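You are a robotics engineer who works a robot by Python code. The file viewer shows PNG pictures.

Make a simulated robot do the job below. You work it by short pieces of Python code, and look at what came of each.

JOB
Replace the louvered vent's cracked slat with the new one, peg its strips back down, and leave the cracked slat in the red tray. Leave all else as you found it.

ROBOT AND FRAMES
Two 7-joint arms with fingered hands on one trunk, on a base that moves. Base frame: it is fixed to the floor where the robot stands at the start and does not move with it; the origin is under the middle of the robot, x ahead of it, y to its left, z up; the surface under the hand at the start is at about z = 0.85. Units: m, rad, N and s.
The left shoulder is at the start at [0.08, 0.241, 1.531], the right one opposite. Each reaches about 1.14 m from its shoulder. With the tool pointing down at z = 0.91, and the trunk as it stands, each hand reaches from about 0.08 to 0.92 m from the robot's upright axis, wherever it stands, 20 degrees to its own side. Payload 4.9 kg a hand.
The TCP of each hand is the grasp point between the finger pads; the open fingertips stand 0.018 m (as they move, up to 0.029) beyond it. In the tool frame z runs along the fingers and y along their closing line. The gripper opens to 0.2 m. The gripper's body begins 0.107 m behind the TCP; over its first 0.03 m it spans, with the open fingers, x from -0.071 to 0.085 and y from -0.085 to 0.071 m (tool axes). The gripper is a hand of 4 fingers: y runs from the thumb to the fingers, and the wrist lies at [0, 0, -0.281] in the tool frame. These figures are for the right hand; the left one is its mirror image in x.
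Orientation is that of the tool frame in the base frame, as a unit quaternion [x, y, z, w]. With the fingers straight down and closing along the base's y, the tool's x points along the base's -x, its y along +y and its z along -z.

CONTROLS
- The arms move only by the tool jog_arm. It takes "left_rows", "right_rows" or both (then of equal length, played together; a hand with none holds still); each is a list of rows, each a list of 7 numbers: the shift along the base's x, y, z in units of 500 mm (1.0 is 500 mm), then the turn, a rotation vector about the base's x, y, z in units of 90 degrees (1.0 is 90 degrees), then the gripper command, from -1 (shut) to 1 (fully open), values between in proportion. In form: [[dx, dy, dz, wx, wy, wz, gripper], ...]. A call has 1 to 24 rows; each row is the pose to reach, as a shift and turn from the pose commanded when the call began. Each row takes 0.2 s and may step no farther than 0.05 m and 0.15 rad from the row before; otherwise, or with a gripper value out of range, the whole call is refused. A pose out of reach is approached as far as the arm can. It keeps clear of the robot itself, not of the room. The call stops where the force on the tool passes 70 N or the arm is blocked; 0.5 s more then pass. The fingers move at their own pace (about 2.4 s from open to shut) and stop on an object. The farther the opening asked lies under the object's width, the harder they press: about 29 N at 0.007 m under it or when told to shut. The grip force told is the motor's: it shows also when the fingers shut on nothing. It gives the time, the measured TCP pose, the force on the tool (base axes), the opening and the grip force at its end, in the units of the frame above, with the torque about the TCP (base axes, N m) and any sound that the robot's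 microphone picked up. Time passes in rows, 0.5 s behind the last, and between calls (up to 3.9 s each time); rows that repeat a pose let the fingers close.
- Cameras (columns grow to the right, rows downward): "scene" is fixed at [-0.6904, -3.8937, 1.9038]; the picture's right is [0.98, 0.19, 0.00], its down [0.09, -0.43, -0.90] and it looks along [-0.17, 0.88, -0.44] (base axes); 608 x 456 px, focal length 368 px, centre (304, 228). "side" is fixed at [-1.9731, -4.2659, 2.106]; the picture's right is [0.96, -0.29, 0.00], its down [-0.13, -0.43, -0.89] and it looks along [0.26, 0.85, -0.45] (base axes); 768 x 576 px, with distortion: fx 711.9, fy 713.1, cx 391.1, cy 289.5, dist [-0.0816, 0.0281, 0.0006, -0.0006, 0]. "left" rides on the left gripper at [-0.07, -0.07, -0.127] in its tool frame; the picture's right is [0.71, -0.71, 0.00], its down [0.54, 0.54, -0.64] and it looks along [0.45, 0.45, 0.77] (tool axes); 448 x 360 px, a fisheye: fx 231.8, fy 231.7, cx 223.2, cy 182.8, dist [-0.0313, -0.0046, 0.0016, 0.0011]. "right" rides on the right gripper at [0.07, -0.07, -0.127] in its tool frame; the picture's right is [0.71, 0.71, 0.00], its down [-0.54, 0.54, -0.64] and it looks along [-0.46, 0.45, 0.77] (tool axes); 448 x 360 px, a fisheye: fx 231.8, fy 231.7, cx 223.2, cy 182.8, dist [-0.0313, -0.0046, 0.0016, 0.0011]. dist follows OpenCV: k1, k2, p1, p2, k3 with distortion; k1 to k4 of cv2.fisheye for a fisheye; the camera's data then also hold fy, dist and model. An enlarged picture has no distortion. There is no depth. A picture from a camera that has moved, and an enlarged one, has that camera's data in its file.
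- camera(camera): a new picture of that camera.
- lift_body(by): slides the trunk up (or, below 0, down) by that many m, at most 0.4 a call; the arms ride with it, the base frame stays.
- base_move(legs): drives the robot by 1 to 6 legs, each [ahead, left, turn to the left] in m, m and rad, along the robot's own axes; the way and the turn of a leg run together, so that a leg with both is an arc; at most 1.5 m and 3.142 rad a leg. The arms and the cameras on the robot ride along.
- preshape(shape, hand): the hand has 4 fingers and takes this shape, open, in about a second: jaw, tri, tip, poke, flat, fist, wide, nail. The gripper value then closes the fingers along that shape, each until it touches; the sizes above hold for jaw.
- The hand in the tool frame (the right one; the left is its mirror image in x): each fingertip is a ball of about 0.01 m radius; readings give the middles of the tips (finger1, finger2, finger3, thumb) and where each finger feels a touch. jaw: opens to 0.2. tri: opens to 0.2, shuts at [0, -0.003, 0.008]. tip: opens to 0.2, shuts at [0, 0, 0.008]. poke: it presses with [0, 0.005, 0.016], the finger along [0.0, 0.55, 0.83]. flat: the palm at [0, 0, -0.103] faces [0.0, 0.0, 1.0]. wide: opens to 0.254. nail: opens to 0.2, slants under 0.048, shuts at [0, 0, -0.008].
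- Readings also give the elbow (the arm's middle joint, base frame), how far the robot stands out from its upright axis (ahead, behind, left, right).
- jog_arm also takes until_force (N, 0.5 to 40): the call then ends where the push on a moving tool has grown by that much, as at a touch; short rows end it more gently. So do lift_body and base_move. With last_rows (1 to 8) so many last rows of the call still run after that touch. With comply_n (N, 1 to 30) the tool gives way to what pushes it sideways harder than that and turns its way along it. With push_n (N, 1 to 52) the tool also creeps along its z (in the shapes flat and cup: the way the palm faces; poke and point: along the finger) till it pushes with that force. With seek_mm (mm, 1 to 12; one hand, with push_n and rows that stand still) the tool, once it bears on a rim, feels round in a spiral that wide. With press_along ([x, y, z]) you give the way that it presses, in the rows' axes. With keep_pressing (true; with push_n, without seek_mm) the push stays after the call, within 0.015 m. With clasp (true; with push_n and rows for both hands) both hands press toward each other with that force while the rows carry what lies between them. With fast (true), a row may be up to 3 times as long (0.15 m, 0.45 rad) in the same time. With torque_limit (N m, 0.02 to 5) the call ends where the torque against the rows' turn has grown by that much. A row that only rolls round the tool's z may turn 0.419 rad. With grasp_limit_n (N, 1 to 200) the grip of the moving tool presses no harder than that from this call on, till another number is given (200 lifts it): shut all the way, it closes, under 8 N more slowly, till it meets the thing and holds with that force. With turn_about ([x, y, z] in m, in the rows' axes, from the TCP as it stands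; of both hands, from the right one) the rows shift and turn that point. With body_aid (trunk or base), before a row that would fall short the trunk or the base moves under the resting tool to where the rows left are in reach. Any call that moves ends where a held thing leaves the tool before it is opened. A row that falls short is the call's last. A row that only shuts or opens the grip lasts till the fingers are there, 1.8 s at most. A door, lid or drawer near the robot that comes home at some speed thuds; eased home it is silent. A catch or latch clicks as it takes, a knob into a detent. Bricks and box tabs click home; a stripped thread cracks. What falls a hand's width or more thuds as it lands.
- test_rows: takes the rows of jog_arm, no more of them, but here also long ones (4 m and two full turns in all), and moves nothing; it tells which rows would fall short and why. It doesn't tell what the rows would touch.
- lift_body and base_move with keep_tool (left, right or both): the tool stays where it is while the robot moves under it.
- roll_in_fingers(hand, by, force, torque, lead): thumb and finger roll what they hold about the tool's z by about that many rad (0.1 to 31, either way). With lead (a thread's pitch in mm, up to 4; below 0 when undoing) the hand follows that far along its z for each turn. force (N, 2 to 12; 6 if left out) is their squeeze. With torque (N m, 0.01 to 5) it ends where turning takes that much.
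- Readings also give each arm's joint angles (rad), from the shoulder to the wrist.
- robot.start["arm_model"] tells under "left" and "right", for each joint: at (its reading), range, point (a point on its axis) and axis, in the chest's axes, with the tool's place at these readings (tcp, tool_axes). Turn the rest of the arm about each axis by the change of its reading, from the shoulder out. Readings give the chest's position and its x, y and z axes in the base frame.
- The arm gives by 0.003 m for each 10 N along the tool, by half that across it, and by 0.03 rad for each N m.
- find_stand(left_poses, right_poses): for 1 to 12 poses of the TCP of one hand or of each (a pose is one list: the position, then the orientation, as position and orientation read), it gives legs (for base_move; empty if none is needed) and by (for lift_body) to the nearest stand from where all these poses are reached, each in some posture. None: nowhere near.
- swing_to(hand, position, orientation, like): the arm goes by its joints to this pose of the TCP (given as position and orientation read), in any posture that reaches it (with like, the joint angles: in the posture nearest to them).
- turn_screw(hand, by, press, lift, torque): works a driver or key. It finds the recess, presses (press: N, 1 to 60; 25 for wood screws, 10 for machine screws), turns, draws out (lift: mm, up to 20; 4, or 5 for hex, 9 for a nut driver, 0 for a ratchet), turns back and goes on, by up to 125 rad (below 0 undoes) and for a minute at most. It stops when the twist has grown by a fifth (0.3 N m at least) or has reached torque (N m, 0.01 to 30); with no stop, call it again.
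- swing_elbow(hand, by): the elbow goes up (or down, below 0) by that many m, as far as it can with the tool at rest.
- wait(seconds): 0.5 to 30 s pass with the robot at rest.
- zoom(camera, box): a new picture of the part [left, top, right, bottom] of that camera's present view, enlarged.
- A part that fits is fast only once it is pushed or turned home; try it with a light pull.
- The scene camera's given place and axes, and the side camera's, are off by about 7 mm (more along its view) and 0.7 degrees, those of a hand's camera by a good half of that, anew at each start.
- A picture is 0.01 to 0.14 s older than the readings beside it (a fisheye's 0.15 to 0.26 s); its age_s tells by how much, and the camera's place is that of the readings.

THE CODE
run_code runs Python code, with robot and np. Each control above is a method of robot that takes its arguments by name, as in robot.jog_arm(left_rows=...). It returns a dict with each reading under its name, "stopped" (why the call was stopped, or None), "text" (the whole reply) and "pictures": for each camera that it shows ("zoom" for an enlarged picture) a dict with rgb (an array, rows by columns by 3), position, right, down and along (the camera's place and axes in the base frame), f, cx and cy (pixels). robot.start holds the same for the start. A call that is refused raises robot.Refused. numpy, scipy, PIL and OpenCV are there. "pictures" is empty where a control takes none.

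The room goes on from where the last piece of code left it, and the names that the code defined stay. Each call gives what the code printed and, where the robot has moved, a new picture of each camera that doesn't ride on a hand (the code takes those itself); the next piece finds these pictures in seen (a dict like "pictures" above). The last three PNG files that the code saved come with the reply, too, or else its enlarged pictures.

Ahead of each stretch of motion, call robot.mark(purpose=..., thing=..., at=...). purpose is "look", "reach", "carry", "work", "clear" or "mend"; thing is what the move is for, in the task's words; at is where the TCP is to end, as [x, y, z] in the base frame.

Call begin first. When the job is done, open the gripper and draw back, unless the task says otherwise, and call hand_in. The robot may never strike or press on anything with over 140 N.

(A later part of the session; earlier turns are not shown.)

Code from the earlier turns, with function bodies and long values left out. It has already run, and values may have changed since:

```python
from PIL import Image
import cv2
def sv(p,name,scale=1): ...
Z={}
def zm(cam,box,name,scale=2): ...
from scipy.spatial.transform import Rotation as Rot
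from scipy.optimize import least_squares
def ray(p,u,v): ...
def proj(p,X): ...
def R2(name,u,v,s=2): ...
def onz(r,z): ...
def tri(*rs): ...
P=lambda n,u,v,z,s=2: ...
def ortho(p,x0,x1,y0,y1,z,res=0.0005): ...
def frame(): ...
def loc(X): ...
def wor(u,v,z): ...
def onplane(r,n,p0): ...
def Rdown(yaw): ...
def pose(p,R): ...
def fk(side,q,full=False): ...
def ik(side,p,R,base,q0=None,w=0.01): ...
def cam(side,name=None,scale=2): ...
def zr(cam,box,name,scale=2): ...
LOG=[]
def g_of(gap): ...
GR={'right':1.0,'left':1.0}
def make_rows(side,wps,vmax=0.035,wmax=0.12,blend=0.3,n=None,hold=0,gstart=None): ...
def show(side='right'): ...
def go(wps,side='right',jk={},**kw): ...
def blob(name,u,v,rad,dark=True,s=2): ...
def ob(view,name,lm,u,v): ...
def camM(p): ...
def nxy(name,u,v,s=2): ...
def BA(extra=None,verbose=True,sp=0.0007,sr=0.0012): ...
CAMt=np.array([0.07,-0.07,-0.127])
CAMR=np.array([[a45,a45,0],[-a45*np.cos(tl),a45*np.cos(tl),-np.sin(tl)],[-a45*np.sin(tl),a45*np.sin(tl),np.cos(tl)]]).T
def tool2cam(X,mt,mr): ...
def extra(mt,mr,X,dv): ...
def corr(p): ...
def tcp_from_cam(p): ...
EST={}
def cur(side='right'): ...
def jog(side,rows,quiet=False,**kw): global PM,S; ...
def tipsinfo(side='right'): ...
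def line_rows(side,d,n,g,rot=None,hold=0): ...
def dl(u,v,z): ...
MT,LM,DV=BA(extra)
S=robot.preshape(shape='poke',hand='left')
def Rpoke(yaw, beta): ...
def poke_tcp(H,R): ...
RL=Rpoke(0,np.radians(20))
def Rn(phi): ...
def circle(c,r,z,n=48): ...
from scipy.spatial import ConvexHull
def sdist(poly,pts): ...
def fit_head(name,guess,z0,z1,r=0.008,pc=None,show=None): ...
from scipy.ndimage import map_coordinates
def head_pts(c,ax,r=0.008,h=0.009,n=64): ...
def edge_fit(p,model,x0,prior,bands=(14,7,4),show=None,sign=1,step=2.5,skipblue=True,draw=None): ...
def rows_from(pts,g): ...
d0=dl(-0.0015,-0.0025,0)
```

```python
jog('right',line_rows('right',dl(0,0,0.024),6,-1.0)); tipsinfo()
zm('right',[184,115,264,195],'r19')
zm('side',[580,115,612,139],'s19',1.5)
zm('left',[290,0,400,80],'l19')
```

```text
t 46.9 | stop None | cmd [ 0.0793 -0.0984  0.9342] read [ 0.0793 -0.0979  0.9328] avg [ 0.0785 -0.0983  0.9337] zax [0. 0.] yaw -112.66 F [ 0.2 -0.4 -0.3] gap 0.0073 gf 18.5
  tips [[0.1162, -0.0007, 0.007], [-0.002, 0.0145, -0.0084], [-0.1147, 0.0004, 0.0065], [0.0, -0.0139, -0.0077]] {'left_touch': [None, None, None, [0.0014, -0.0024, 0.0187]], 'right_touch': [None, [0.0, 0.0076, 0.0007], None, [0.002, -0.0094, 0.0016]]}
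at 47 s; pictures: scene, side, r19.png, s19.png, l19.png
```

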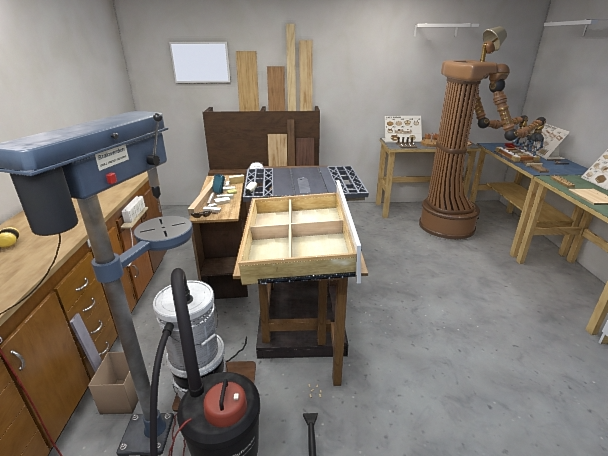

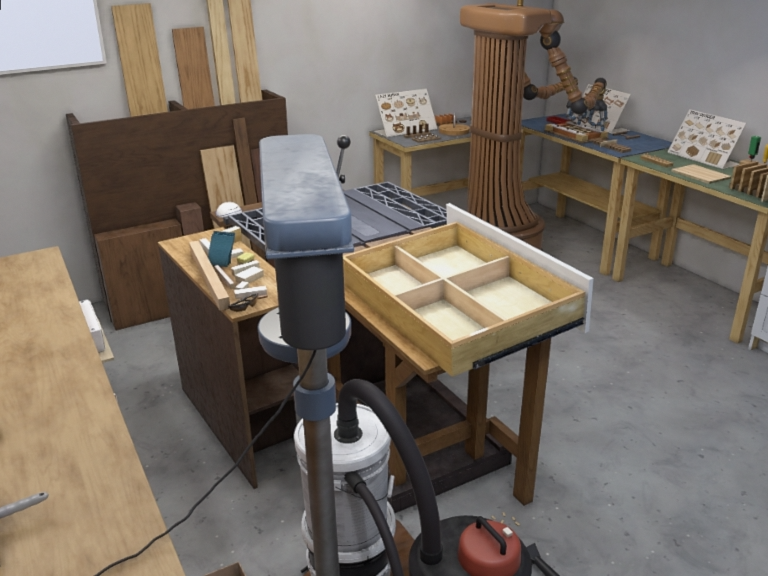

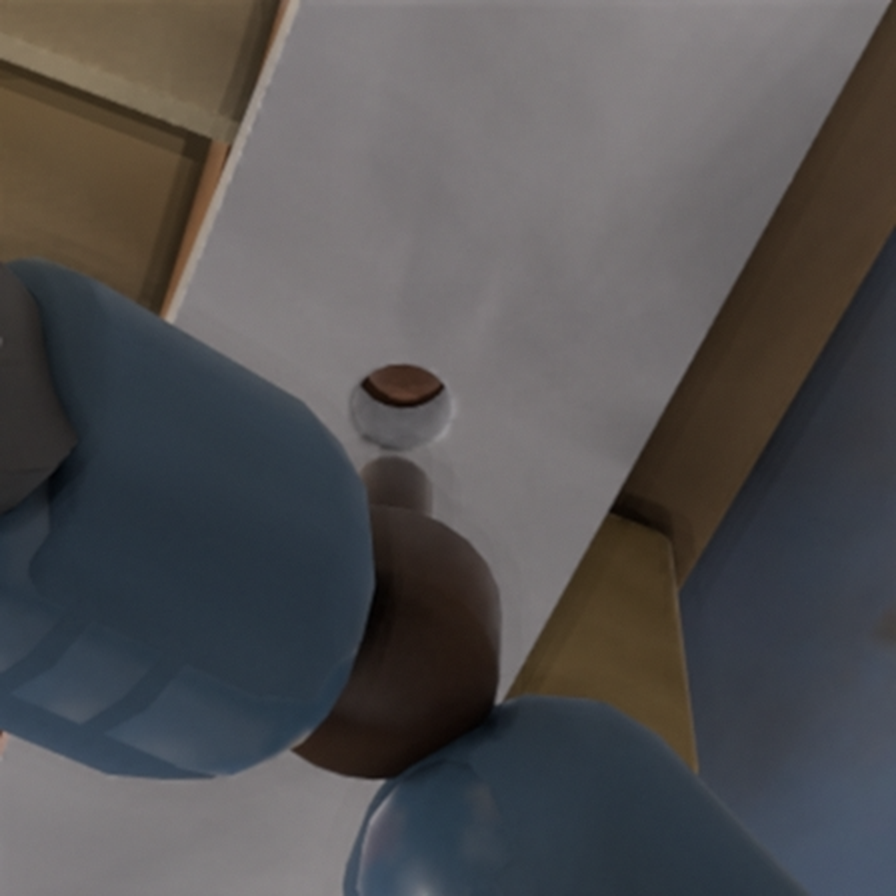

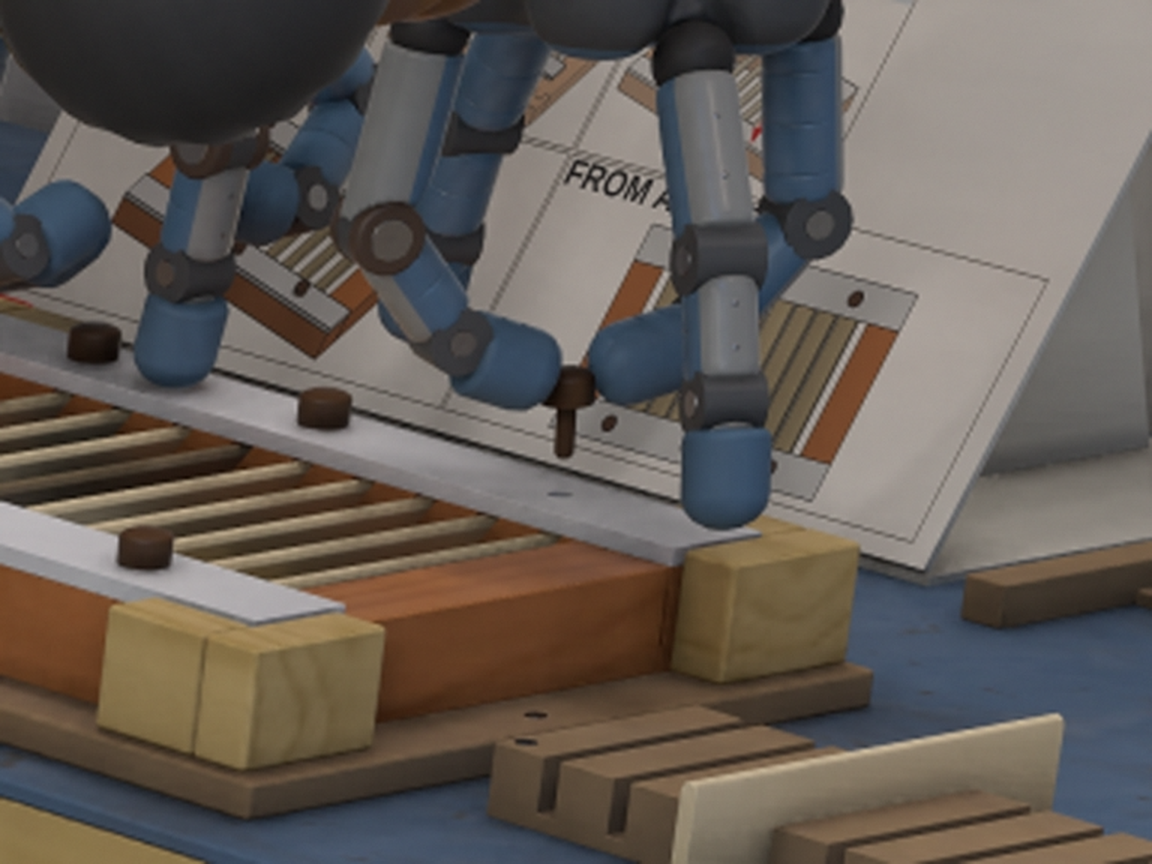

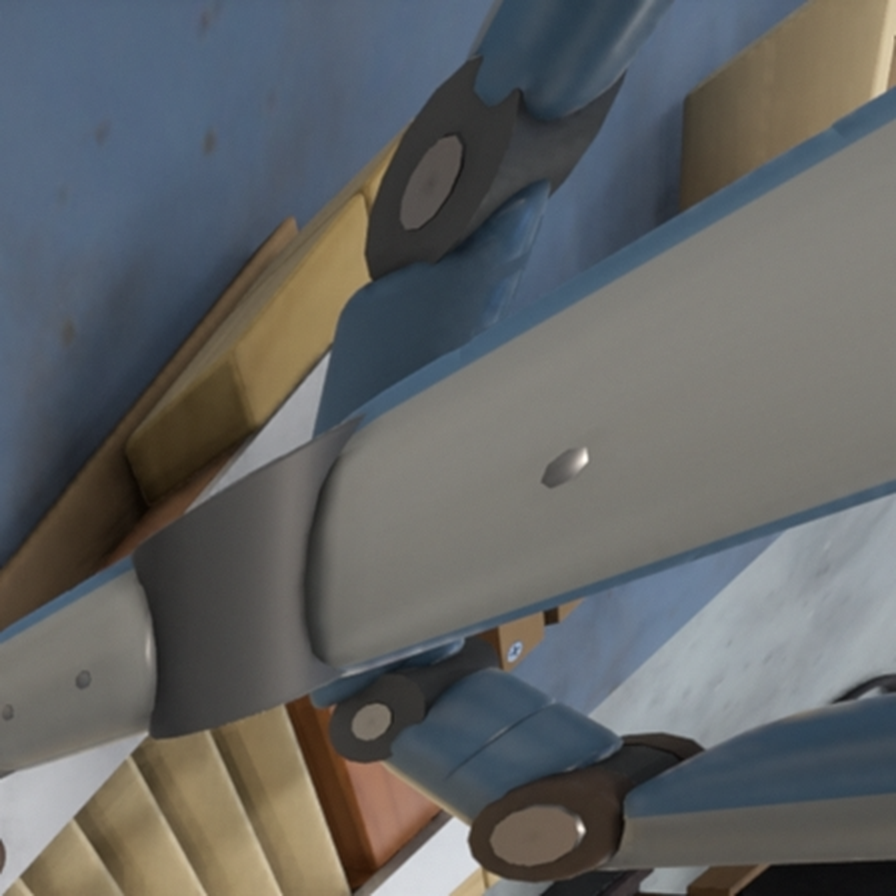

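```python
def jog2(rl,rr,**kw):
    global S
    n=max(len(rl),len(rr)); rl=rl+[rl[-1]]*(n-len(rl)); rr=rr+[rr[-1]]*(n-len(rr))
    old={s:cur(s) for s in ('left','right')}
    S=robot.jog_arm(left_rows=rl,right_rows=rr,**kw); LOG.append(S)
    for s,r in (('left',rl),('right',rr)):
        GR[s]=r[-1][6]; p0,R0_=old[s]
        EST[s]=(p0+np.array(r[-1][:3])*0.5,Rot.from_rotvec(np.array(r[-1][3:6])*np.pi/2)*R0_) if S['stopped'] is None else (np.array(S[s+'_position']),Rot.from_quat(S[s+'_orientation']))
        print(s,'t',S['t'],S['stopped'],'cmd',loc(EST[s][0]),'read',loc(S[s+'_position']),'F',S[s+'_ft_force'],'gap',S[s+'_finger_gap'])
def tool_pic(p,side='right'):
    """the picture with its camera given in the tool frame (fitted mounting)"""
    q=dict(p); q['position']=CAMt+CAMR@MT[:3]; M=CAMR@Rot.from_rotvec(MT[3:]).as_matrix(); q['right'],q['down'],q['along']=M.T; return q
def ring(c,ax,r,n=48):
    ax=ax/np.linalg.norm(ax); e1=np.cross(ax,[0,1,0]); e1/=np.linalg.norm(e1); e2=np.cross(ax,e1)
    a=np.linspace(0,2*np.pi,n,endpoint=False); return c+r*(np.cos(a)[:,None]*e1+np.sin(a)[:,None]*e2)
def draw(p,rings,name):
    o=cv2.resize(p['rgb'],None,fx=2,fy=2,interpolation=cv2.INTER_CUBIC).copy()
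    o=np.clip(o.astype(float)*1.35,0,255).astype(np.uint8)
    for r in rings: cv2.polylines(o,[((proj(p,r)*2+0.5)*8).round().astype(np.int32)],True,(255,255,0),1,cv2.LINE_AA,3)
    Image.fromarray(o).save(name)
pt=tool_pic(Z['r19']); top=np.array([0.001,-0.0008,-0.0036]); ax=np.array([0,0,1.0])
draw(pt,[ring(top,ax,0.0075),ring(top+ax*0.009,ax,0.008),ring(top+ax*0.0245,ax,0.003),ring(np.array([0.001,-0.0008,0.0332]),ax,0.004)],'ov.png')
HB=[LM[f'h{i}'] for i in range(6)]
LSB=wor(-0.12,0.45,1.02)
pl,Rl=cur('left')
rl=make_rows('left',[(pl+dl(0,0.004,0.03),RL),(pl+dl(-0.04,0.12,0.08),RL),(LSB,RL)],vmax=0.042)
h=loc(HB[0]); R12=Rn(12)
rr=make_rows('right',[(wor(0.079,-0.098,0.945),Rn(23)),(wor(h[0]-0.001,h[1]-0.001,0.94),R12),(wor(h[0]-0.001,h[1]-0.001,0.8995),R12)],n=9)
rr=[[0,0,0,0,0,0,-1.0]]*3+rr
print(len(rl),len(rr),robot.test_rows(left_rows=rl)['text'],robot.test_rows(right_rows=rr)['text'])
```

```text
13 12 every row is in reach
left fingertips at the last pose, as now bent (base frame): [[0.505, 0.476, 1.044], [0.465, 0.499, 1.033], [0.439, 0.461, 1.045], [0.476, 0.453, 1.001]] every row is in reach
right fingertips at the last pose, as now bent (base frame): [[0.865, 0.169, 0.892], [0.881, 0.051, 0.907], [0.868, -0.062, 0.891], [0.853, 0.053, 0.906]]
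at 47 s; pictures: scene, side, ov.png
```

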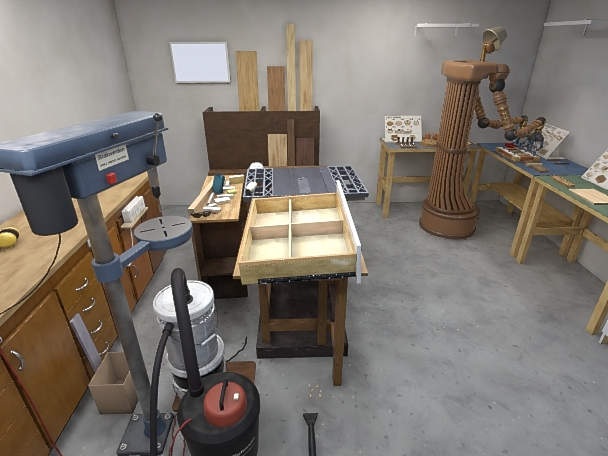

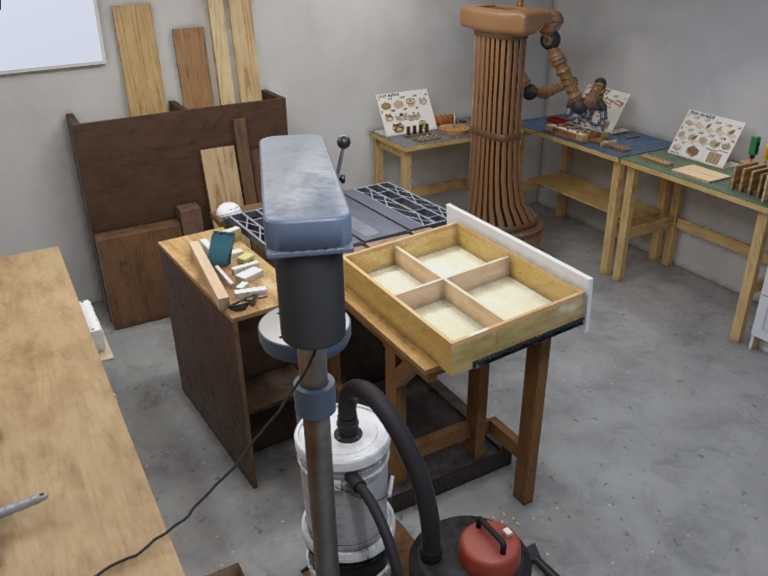

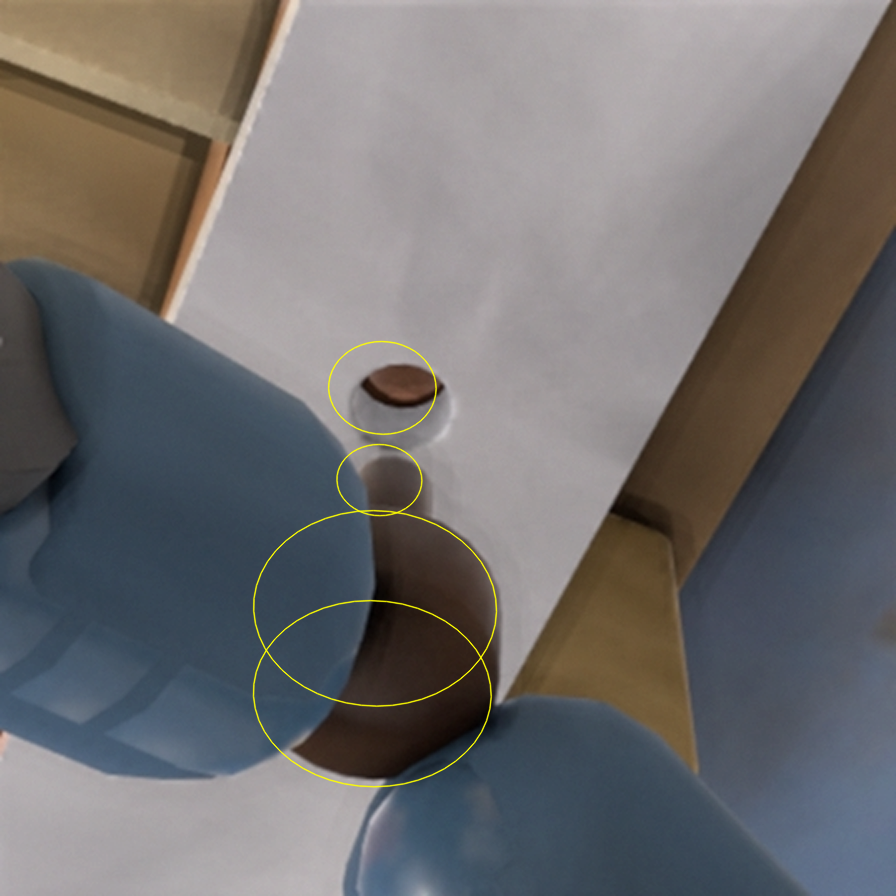

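```python
robot.mark(purpose='carry',thing='far right peg',at=list(wor(h[0],h[1],0.882)))
jog2(rl,rr); tipsinfo()
del EST['left']
zm('right',[184,115,264,195],'r20'); cam('right','R20')
```

```text
left t 50.4 None cmd [-0.12  0.45  1.02] read [-0.1207  0.4524  1.0085] F [0.0, 0.5, -1.6] gap 0.0001
right t 50.4 None cmd [ 0.1708 -0.0272  0.8995] read [ 0.1717 -0.026   0.8984] F [-0.1, -0.8, 0.1] gap 0.0067
  tips [[0.1162, -0.0007, 0.007], [-0.0014, 0.0134, -0.0069], [-0.1147, 0.0004, 0.0065], [0.0, -0.0139, -0.0077]] {'right_touch': [None, [0.0, 0.008, 0.001], None, [0.0028, -0.008, 0.002]]}
at 50 s; pictures: scene, side, r20.png, R20.png
```

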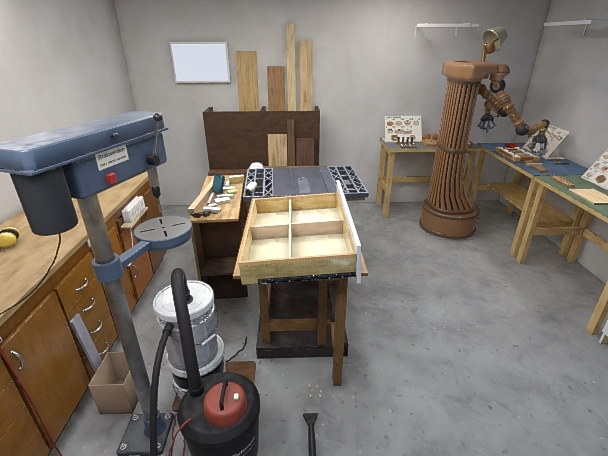

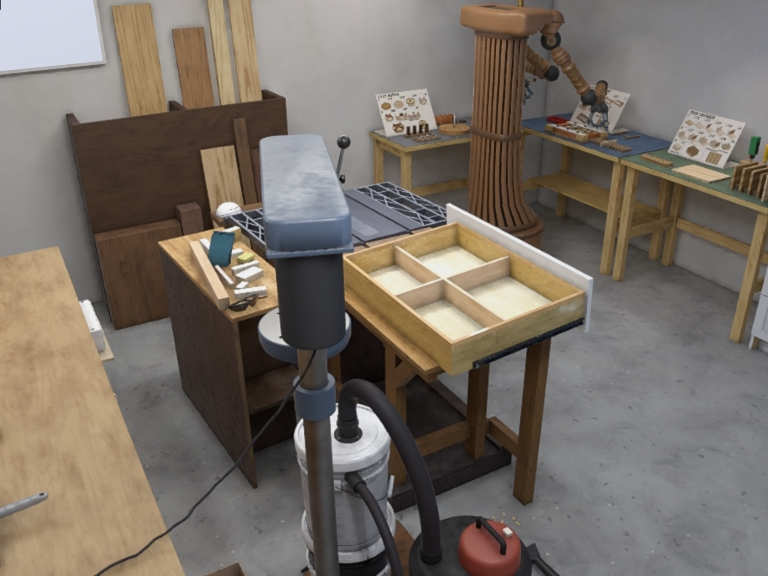

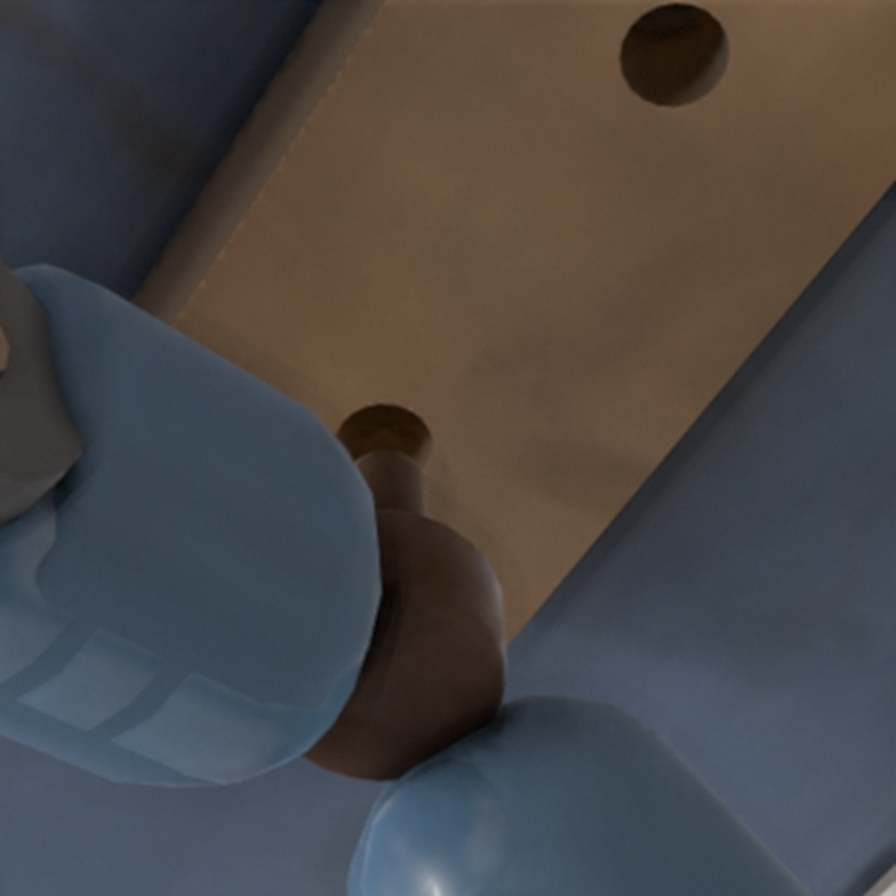

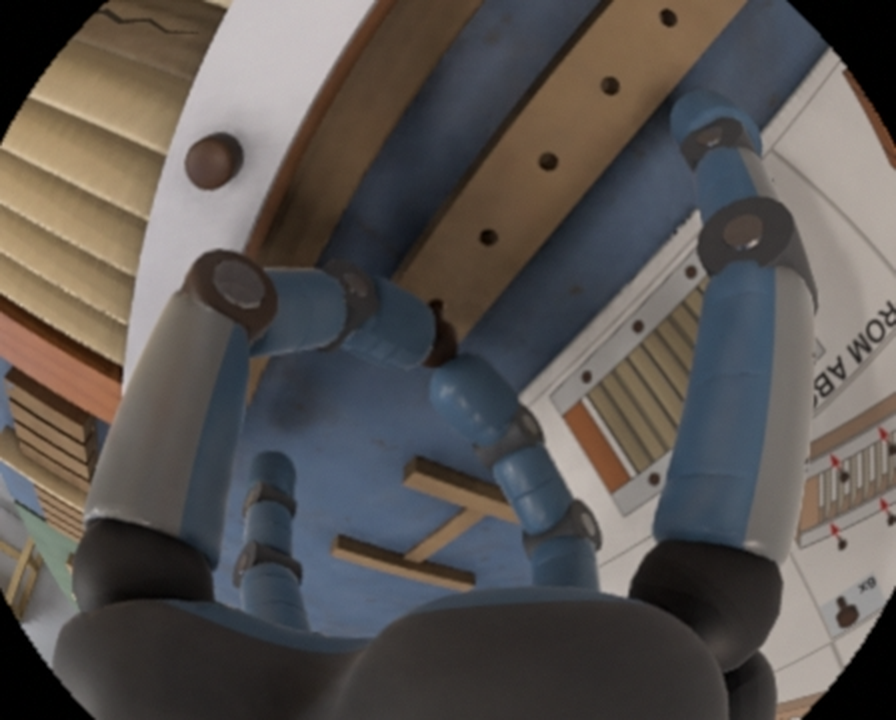

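```python
def tz(name,u,v,z,s=2): return onz(ray(tool_pic(Z[name]),(u+0.5)/s-0.5,(v+0.5)/s-0.5),z)
pt=tool_pic(Z['r20'])
x,k,e=edge_fit(pt,lambda x:ring(x[:3],np.array([0,0,1.]),x[3]),np.r_[tz('r20',674,55,0.029),0.0035],[0.002,0.002,0.00001,0.001],bands=(6,3),skipblue=0); print('h1',x,k,e)
print('hole',tz('r20',385,445,0.0292),'tip',tz('r20',390,486,0.0205),'headtop',tz('r20',382,690,-0.0036))
print(np.linalg.norm(tz('r20',385,445,0.0292)-x[:3]), loc(tcp_from_cam(Z['r20'])[0]))
```

```text
h1 [ 0.0347 -0.0067  0.029   0.0035] 64 0.2022713202139954
hole [-0.0005  0.0011  0.0292] tip [ 0.0014 -0.0001  0.0205] headtop [ 0.0018 -0.0007 -0.0036]
0.03611860239108957 [ 0.1705 -0.0284  0.8988]
at 50 s; pictures: none, as the robot has not moved
```

```python
Rr=cur()[1]; d0=Rr.apply([-0.0018,0.0012,0])
jog('right',rows_from([d0+dl(0,0,-z) for z in (0.002,0.005,0.008,0.011,0.014,0.017,0.019)],-1.0),until_force=2.5); tipsinfo()
zm('right',[184,115,264,195],'r21')
```

```text
t 51.8 | stop stopped in row 5 (right hand): the force on the tool changed by as much as was asked; the commanded pose now lies on the row's line, as far along as the tool got | cmd [ 0.1716 -0.0292  0.8805] read [ 0.1728 -0.0288  0.8907] avg [ 0.1724 -0.0292  0.8909] zax [0.006 0.009] yaw -102.27 F [ 0.2 -0.6  0.8] gap 0.0066 gf 18.0
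  tips [[0.1162, -0.0007, 0.007], [0.0017, 0.0131, -0.0073], [-0.1147, 0.0004, 0.0065], [0.0, -0.0139, -0.0077]] {'right_touch': [None, [0.0044, 0.0082, 0.0013], None, [0.0024, -0.0085, 0.0019]]}
at 52 s; pictures: scene, side, r21.png
```

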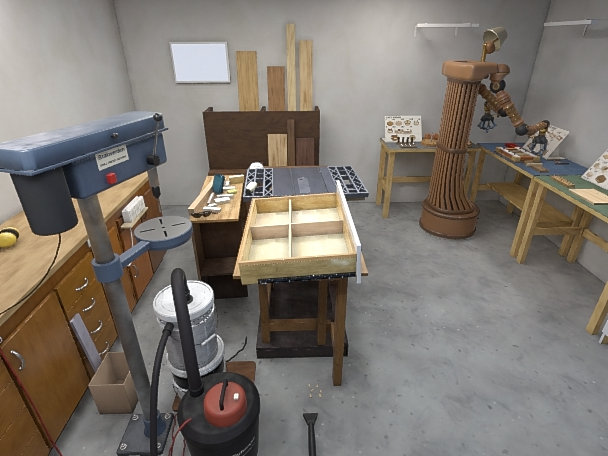

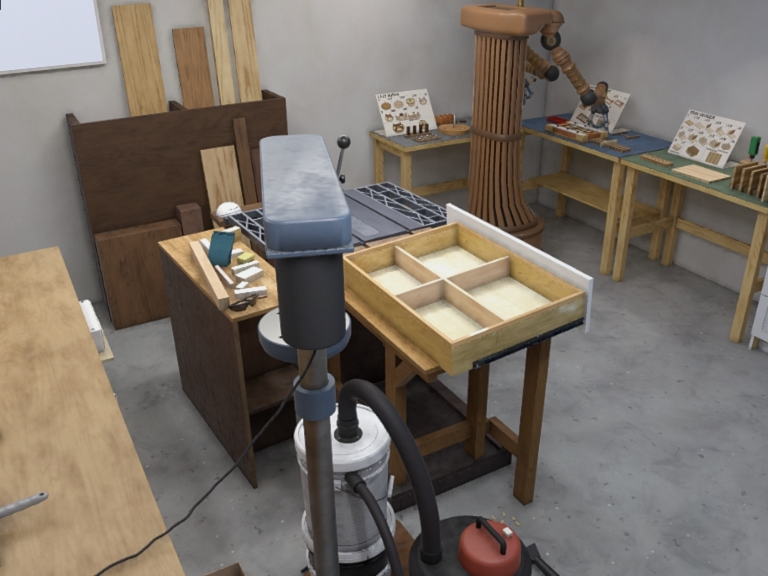

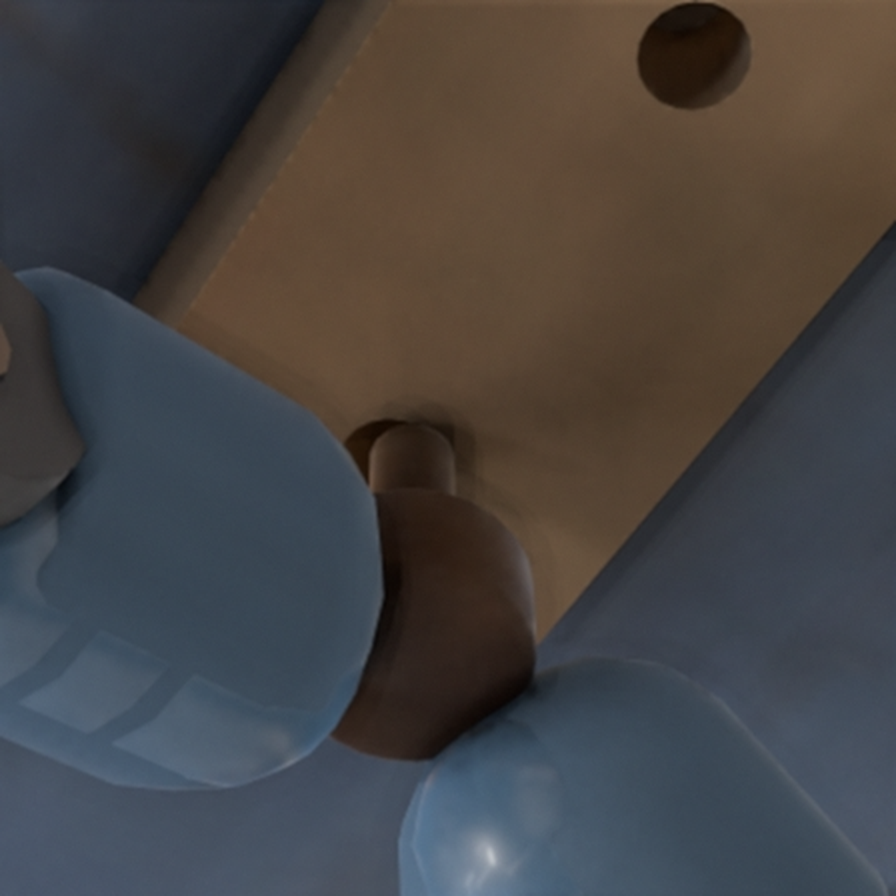

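```python
Rr=cur()[1]; d0=Rr.apply([-0.0014,-0.0010,0])
jog('right',rows_from([d0+dl(0,0,0.001)],-1.0),grasp_limit_n=8); tipsinfo()
zm('right',[184,115,264,195],'r22')
```

```text
t 53.1 | stop None | cmd [ 0.1711 -0.0304  0.8919] read [ 0.1707 -0.0291  0.893 ] avg [ 0.17   -0.0297  0.8928] zax [0.006 0.009] yaw -102.27 F [-0.9 -1.2  0.3] gap 0.0059 gf 8.2
  tips [[0.1162, -0.0007, 0.007], [-0.0004, 0.0146, -0.006], [-0.1147, 0.0004, 0.0065], [0.0009, -0.0135, -0.0084]] {'right_touch': [None, [0.0002, 0.0093, 0.0013], None, [0.0021, -0.0068, 0.0023]]}
at 53 s; pictures: scene, side, r22.png
```

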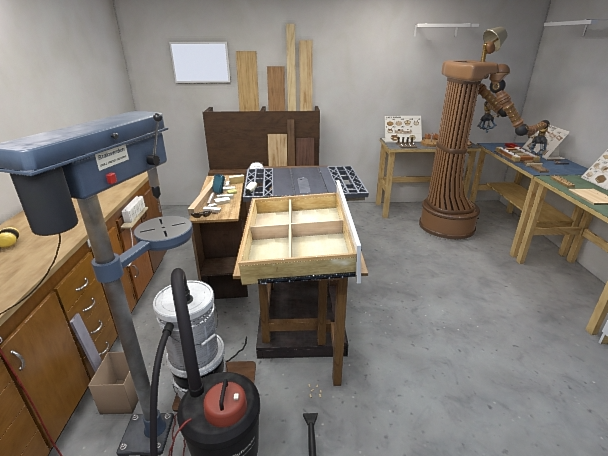

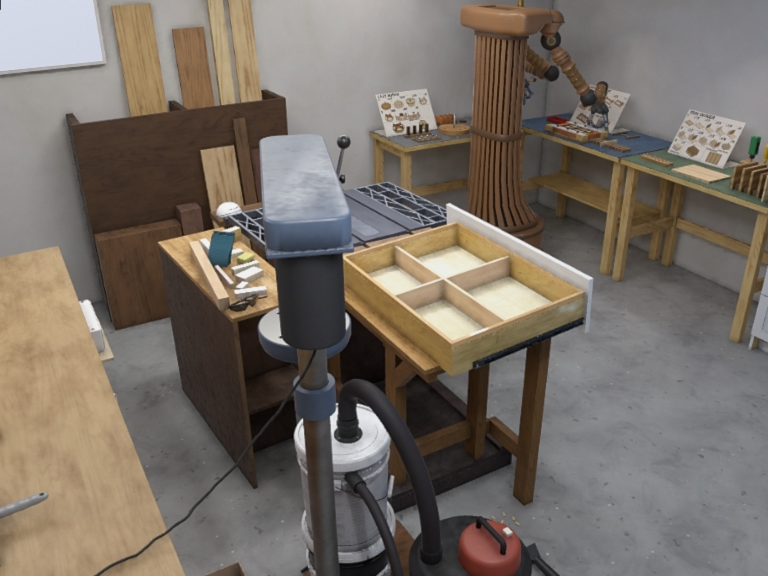

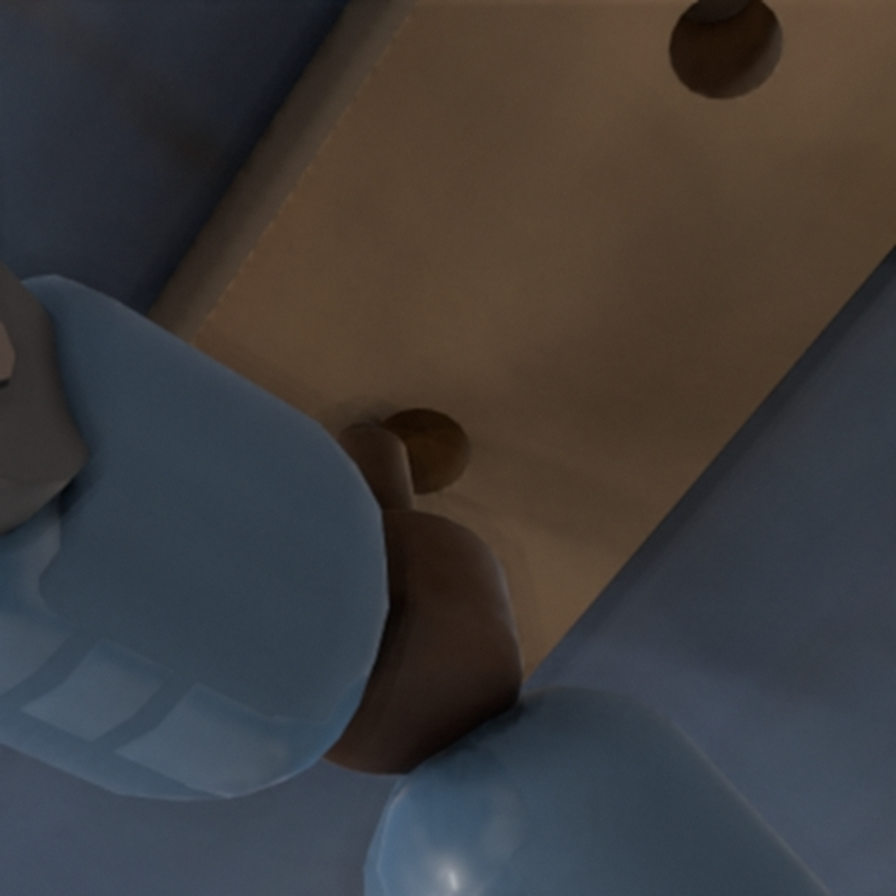

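```python
ho=tz('r22',421,450,0.0235); tp=tz('r22',367,458,0.0213); ht=tz('r22',400,685,-0.0025); print(ho,tp,ht)
Rr=cur()[1]; d=ho-tp; d[2]=0; d0=Rr.apply(d)
jog('right',rows_from([d0*0.6,d0],-1.0)); tipsinfo()
zm('right',[184,115,264,195],'r23')
```

```text
[0.0037 0.0007 0.0235] [ 0.0015 -0.0025  0.0213] [ 0.0023  0.0004 -0.0025]
t 53.8 | stop None | cmd [ 0.1747 -0.0289  0.8919] read [ 0.174  -0.0281  0.8926] avg [ 0.1737 -0.0284  0.893 ] zax [0.006 0.009] yaw -102.27 F [-0.8  0.6  0.5] gap 0.0065 gf 8.3
  tips [[0.1162, -0.0007, 0.007], [-0.0004, 0.0146, -0.006], [-0.1147, 0.0004, 0.0065], [0.0009, -0.0135, -0.0084]] {'right_touch': [None, [-0.0003, 0.0091, 0.0004], None, [0.0016, -0.0073, 0.0026]]}
at 54 s; pictures: scene, side, r23.png
```

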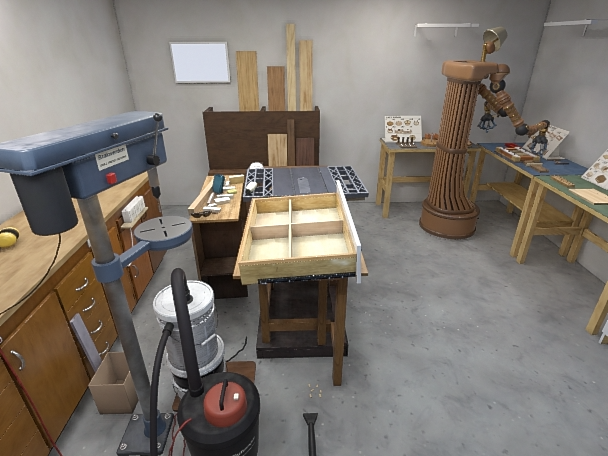

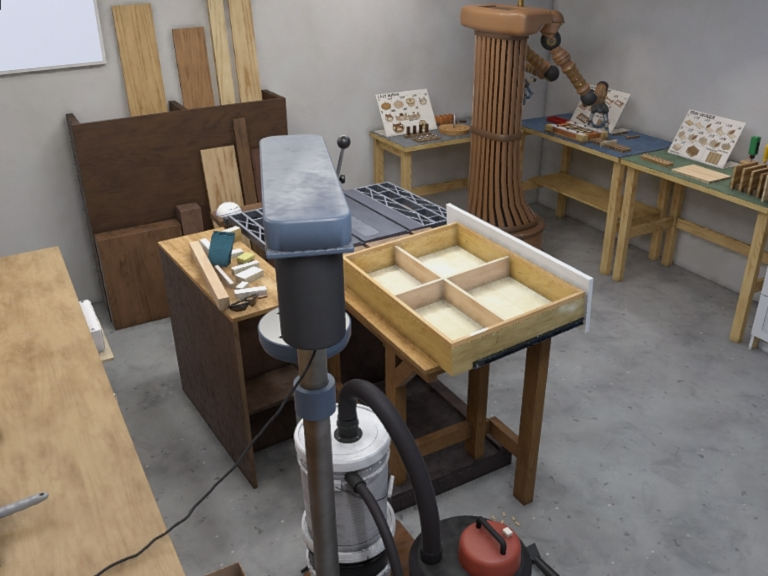

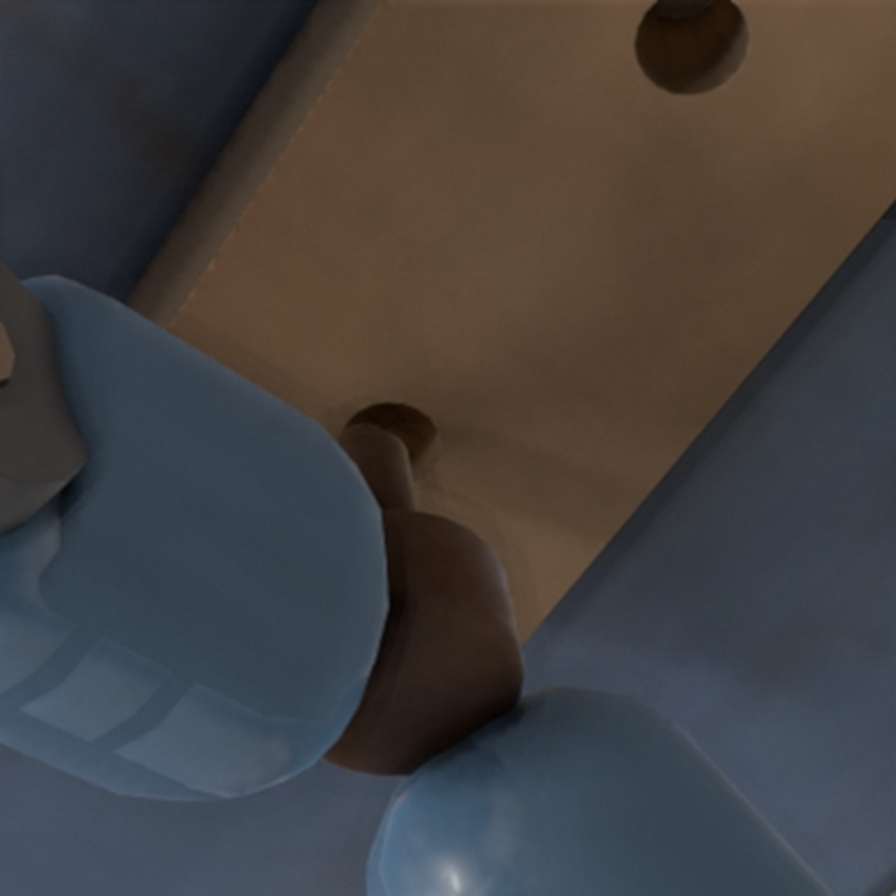

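```python
a=zm('right',[184,115,264,195],'r24'); print(a['age_s'],loc(tcp_from_cam(a)[0]),loc(tcp_from_cam(Z['r23'])[0]), np.abs(a['rgb'].astype(int)-Z['r23']['rgb']).mean())
```

```text
0.234 [ 0.1734 -0.0288  0.8934] [ 0.1734 -0.0288  0.8934] 6.311275975233843
at 54 s; pictures: r24.png
```

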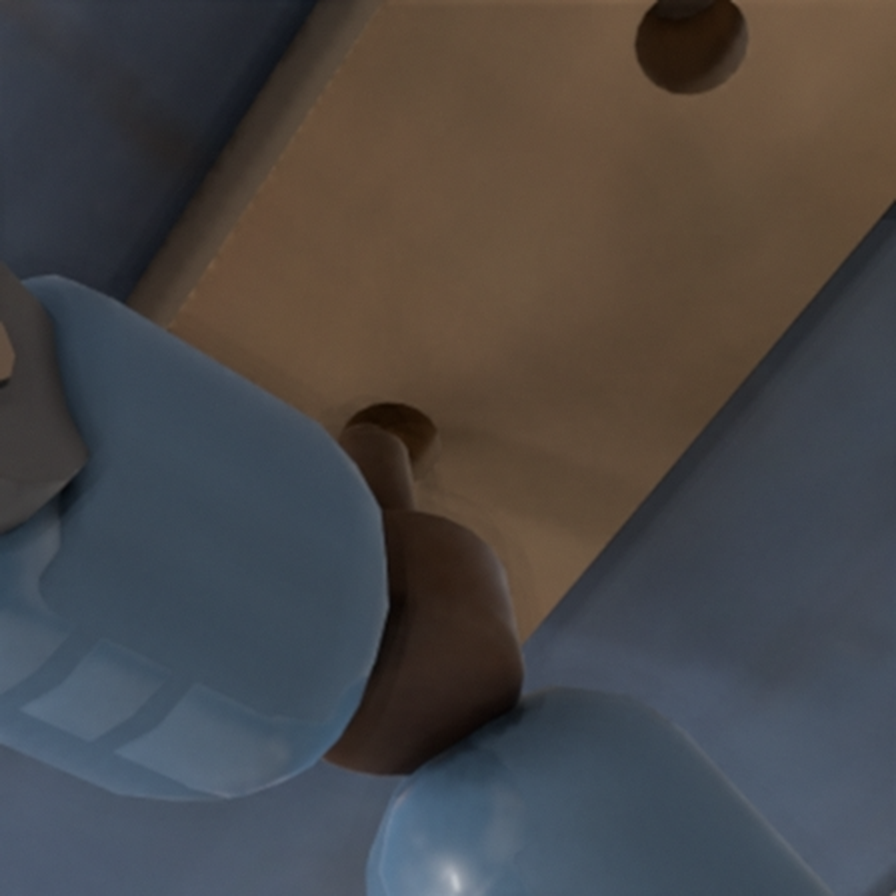

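```python
S=robot.wait(seconds=0.5); print(S['t'],loc(S['right_position'])); tipsinfo()
a=zm('right',[184,115,264,195],'r25'); print(a['age_s'],loc(tcp_from_cam(a)[0]))
```

```text
54.3 [ 0.174  -0.0284  0.8926]
  tips [[0.1162, -0.0007, 0.007], [-0.0004, 0.0137, -0.0073], [-0.1147, 0.0004, 0.0065], [-0.0005, -0.0144, -0.0067]] {'left_mean force': [-0.11, 0.01, -0.1], 'right_mean force': [0.03, -0.13, -0.07], 'right_touch': [None, [0.0018, 0.0084, 0.0007], None, [0.0017, -0.0079, 0.0018]]}
0.243 [ 0.1733 -0.0291  0.8934]
at 54 s; pictures: scene, side, r25.png
```

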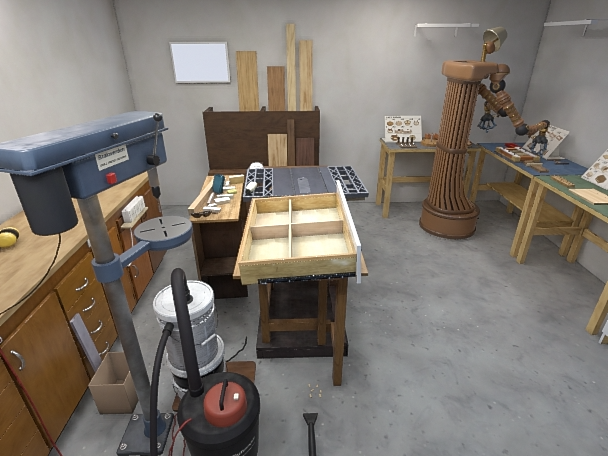

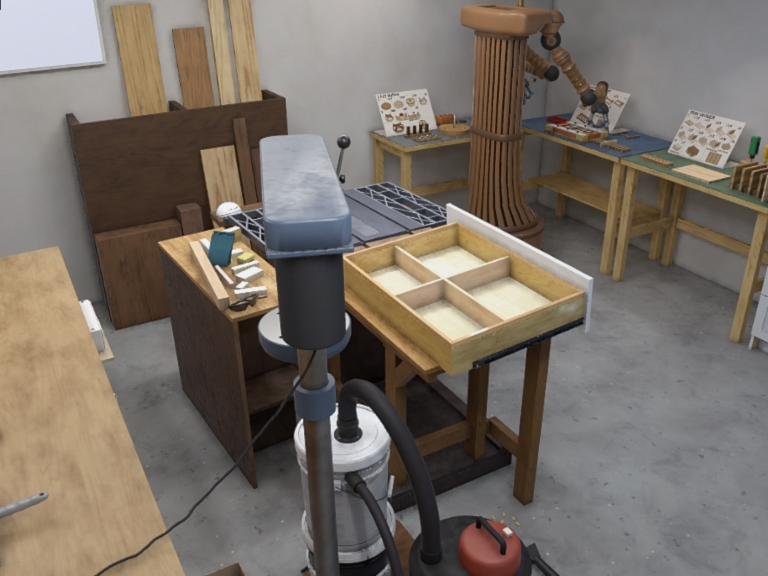

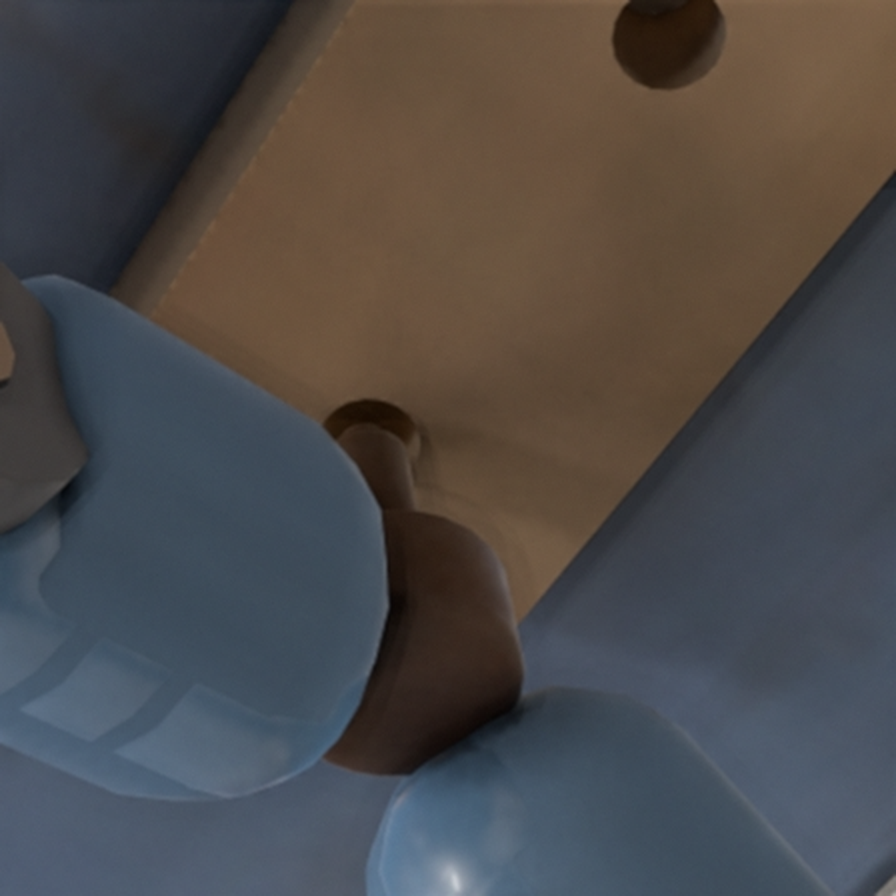

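```python
Rr=cur()[1]
pts=[Rr.apply([-0.0008*f,-0.0028*f,z]) for z,f in ((0.002,0),(0.004,0.1),(0.006,0.35),(0.008,0.65),(0.010,0.9),(0.011,1),(0.011,1))]
jog('right',rows_from(pts,-1.0),until_force=3); tipsinfo()
zm('right',[184,115,264,195],'r26')
```

```text
t 55.9 | stop None | cmd [ 0.1719 -0.029   0.8809] read [ 0.1717 -0.0299  0.8817] avg [ 0.1714 -0.0299  0.8824] zax [0.007 0.007] yaw -102.27 F [ 1.9 -0.1  0.1] gap 0.0072 gf 8.2
  tips [[0.1162, -0.0007, 0.007], [-0.0011, 0.0137, -0.0075], [-0.1147, 0.0004, 0.0065], [-0.0005, -0.0144, -0.0067]] {'right_touch': [None, [0.0003, 0.0082, 0.0011], None, [0.0016, -0.0081, 0.0021]]}
at 56 s; pictures: scene, side, r26.png
```

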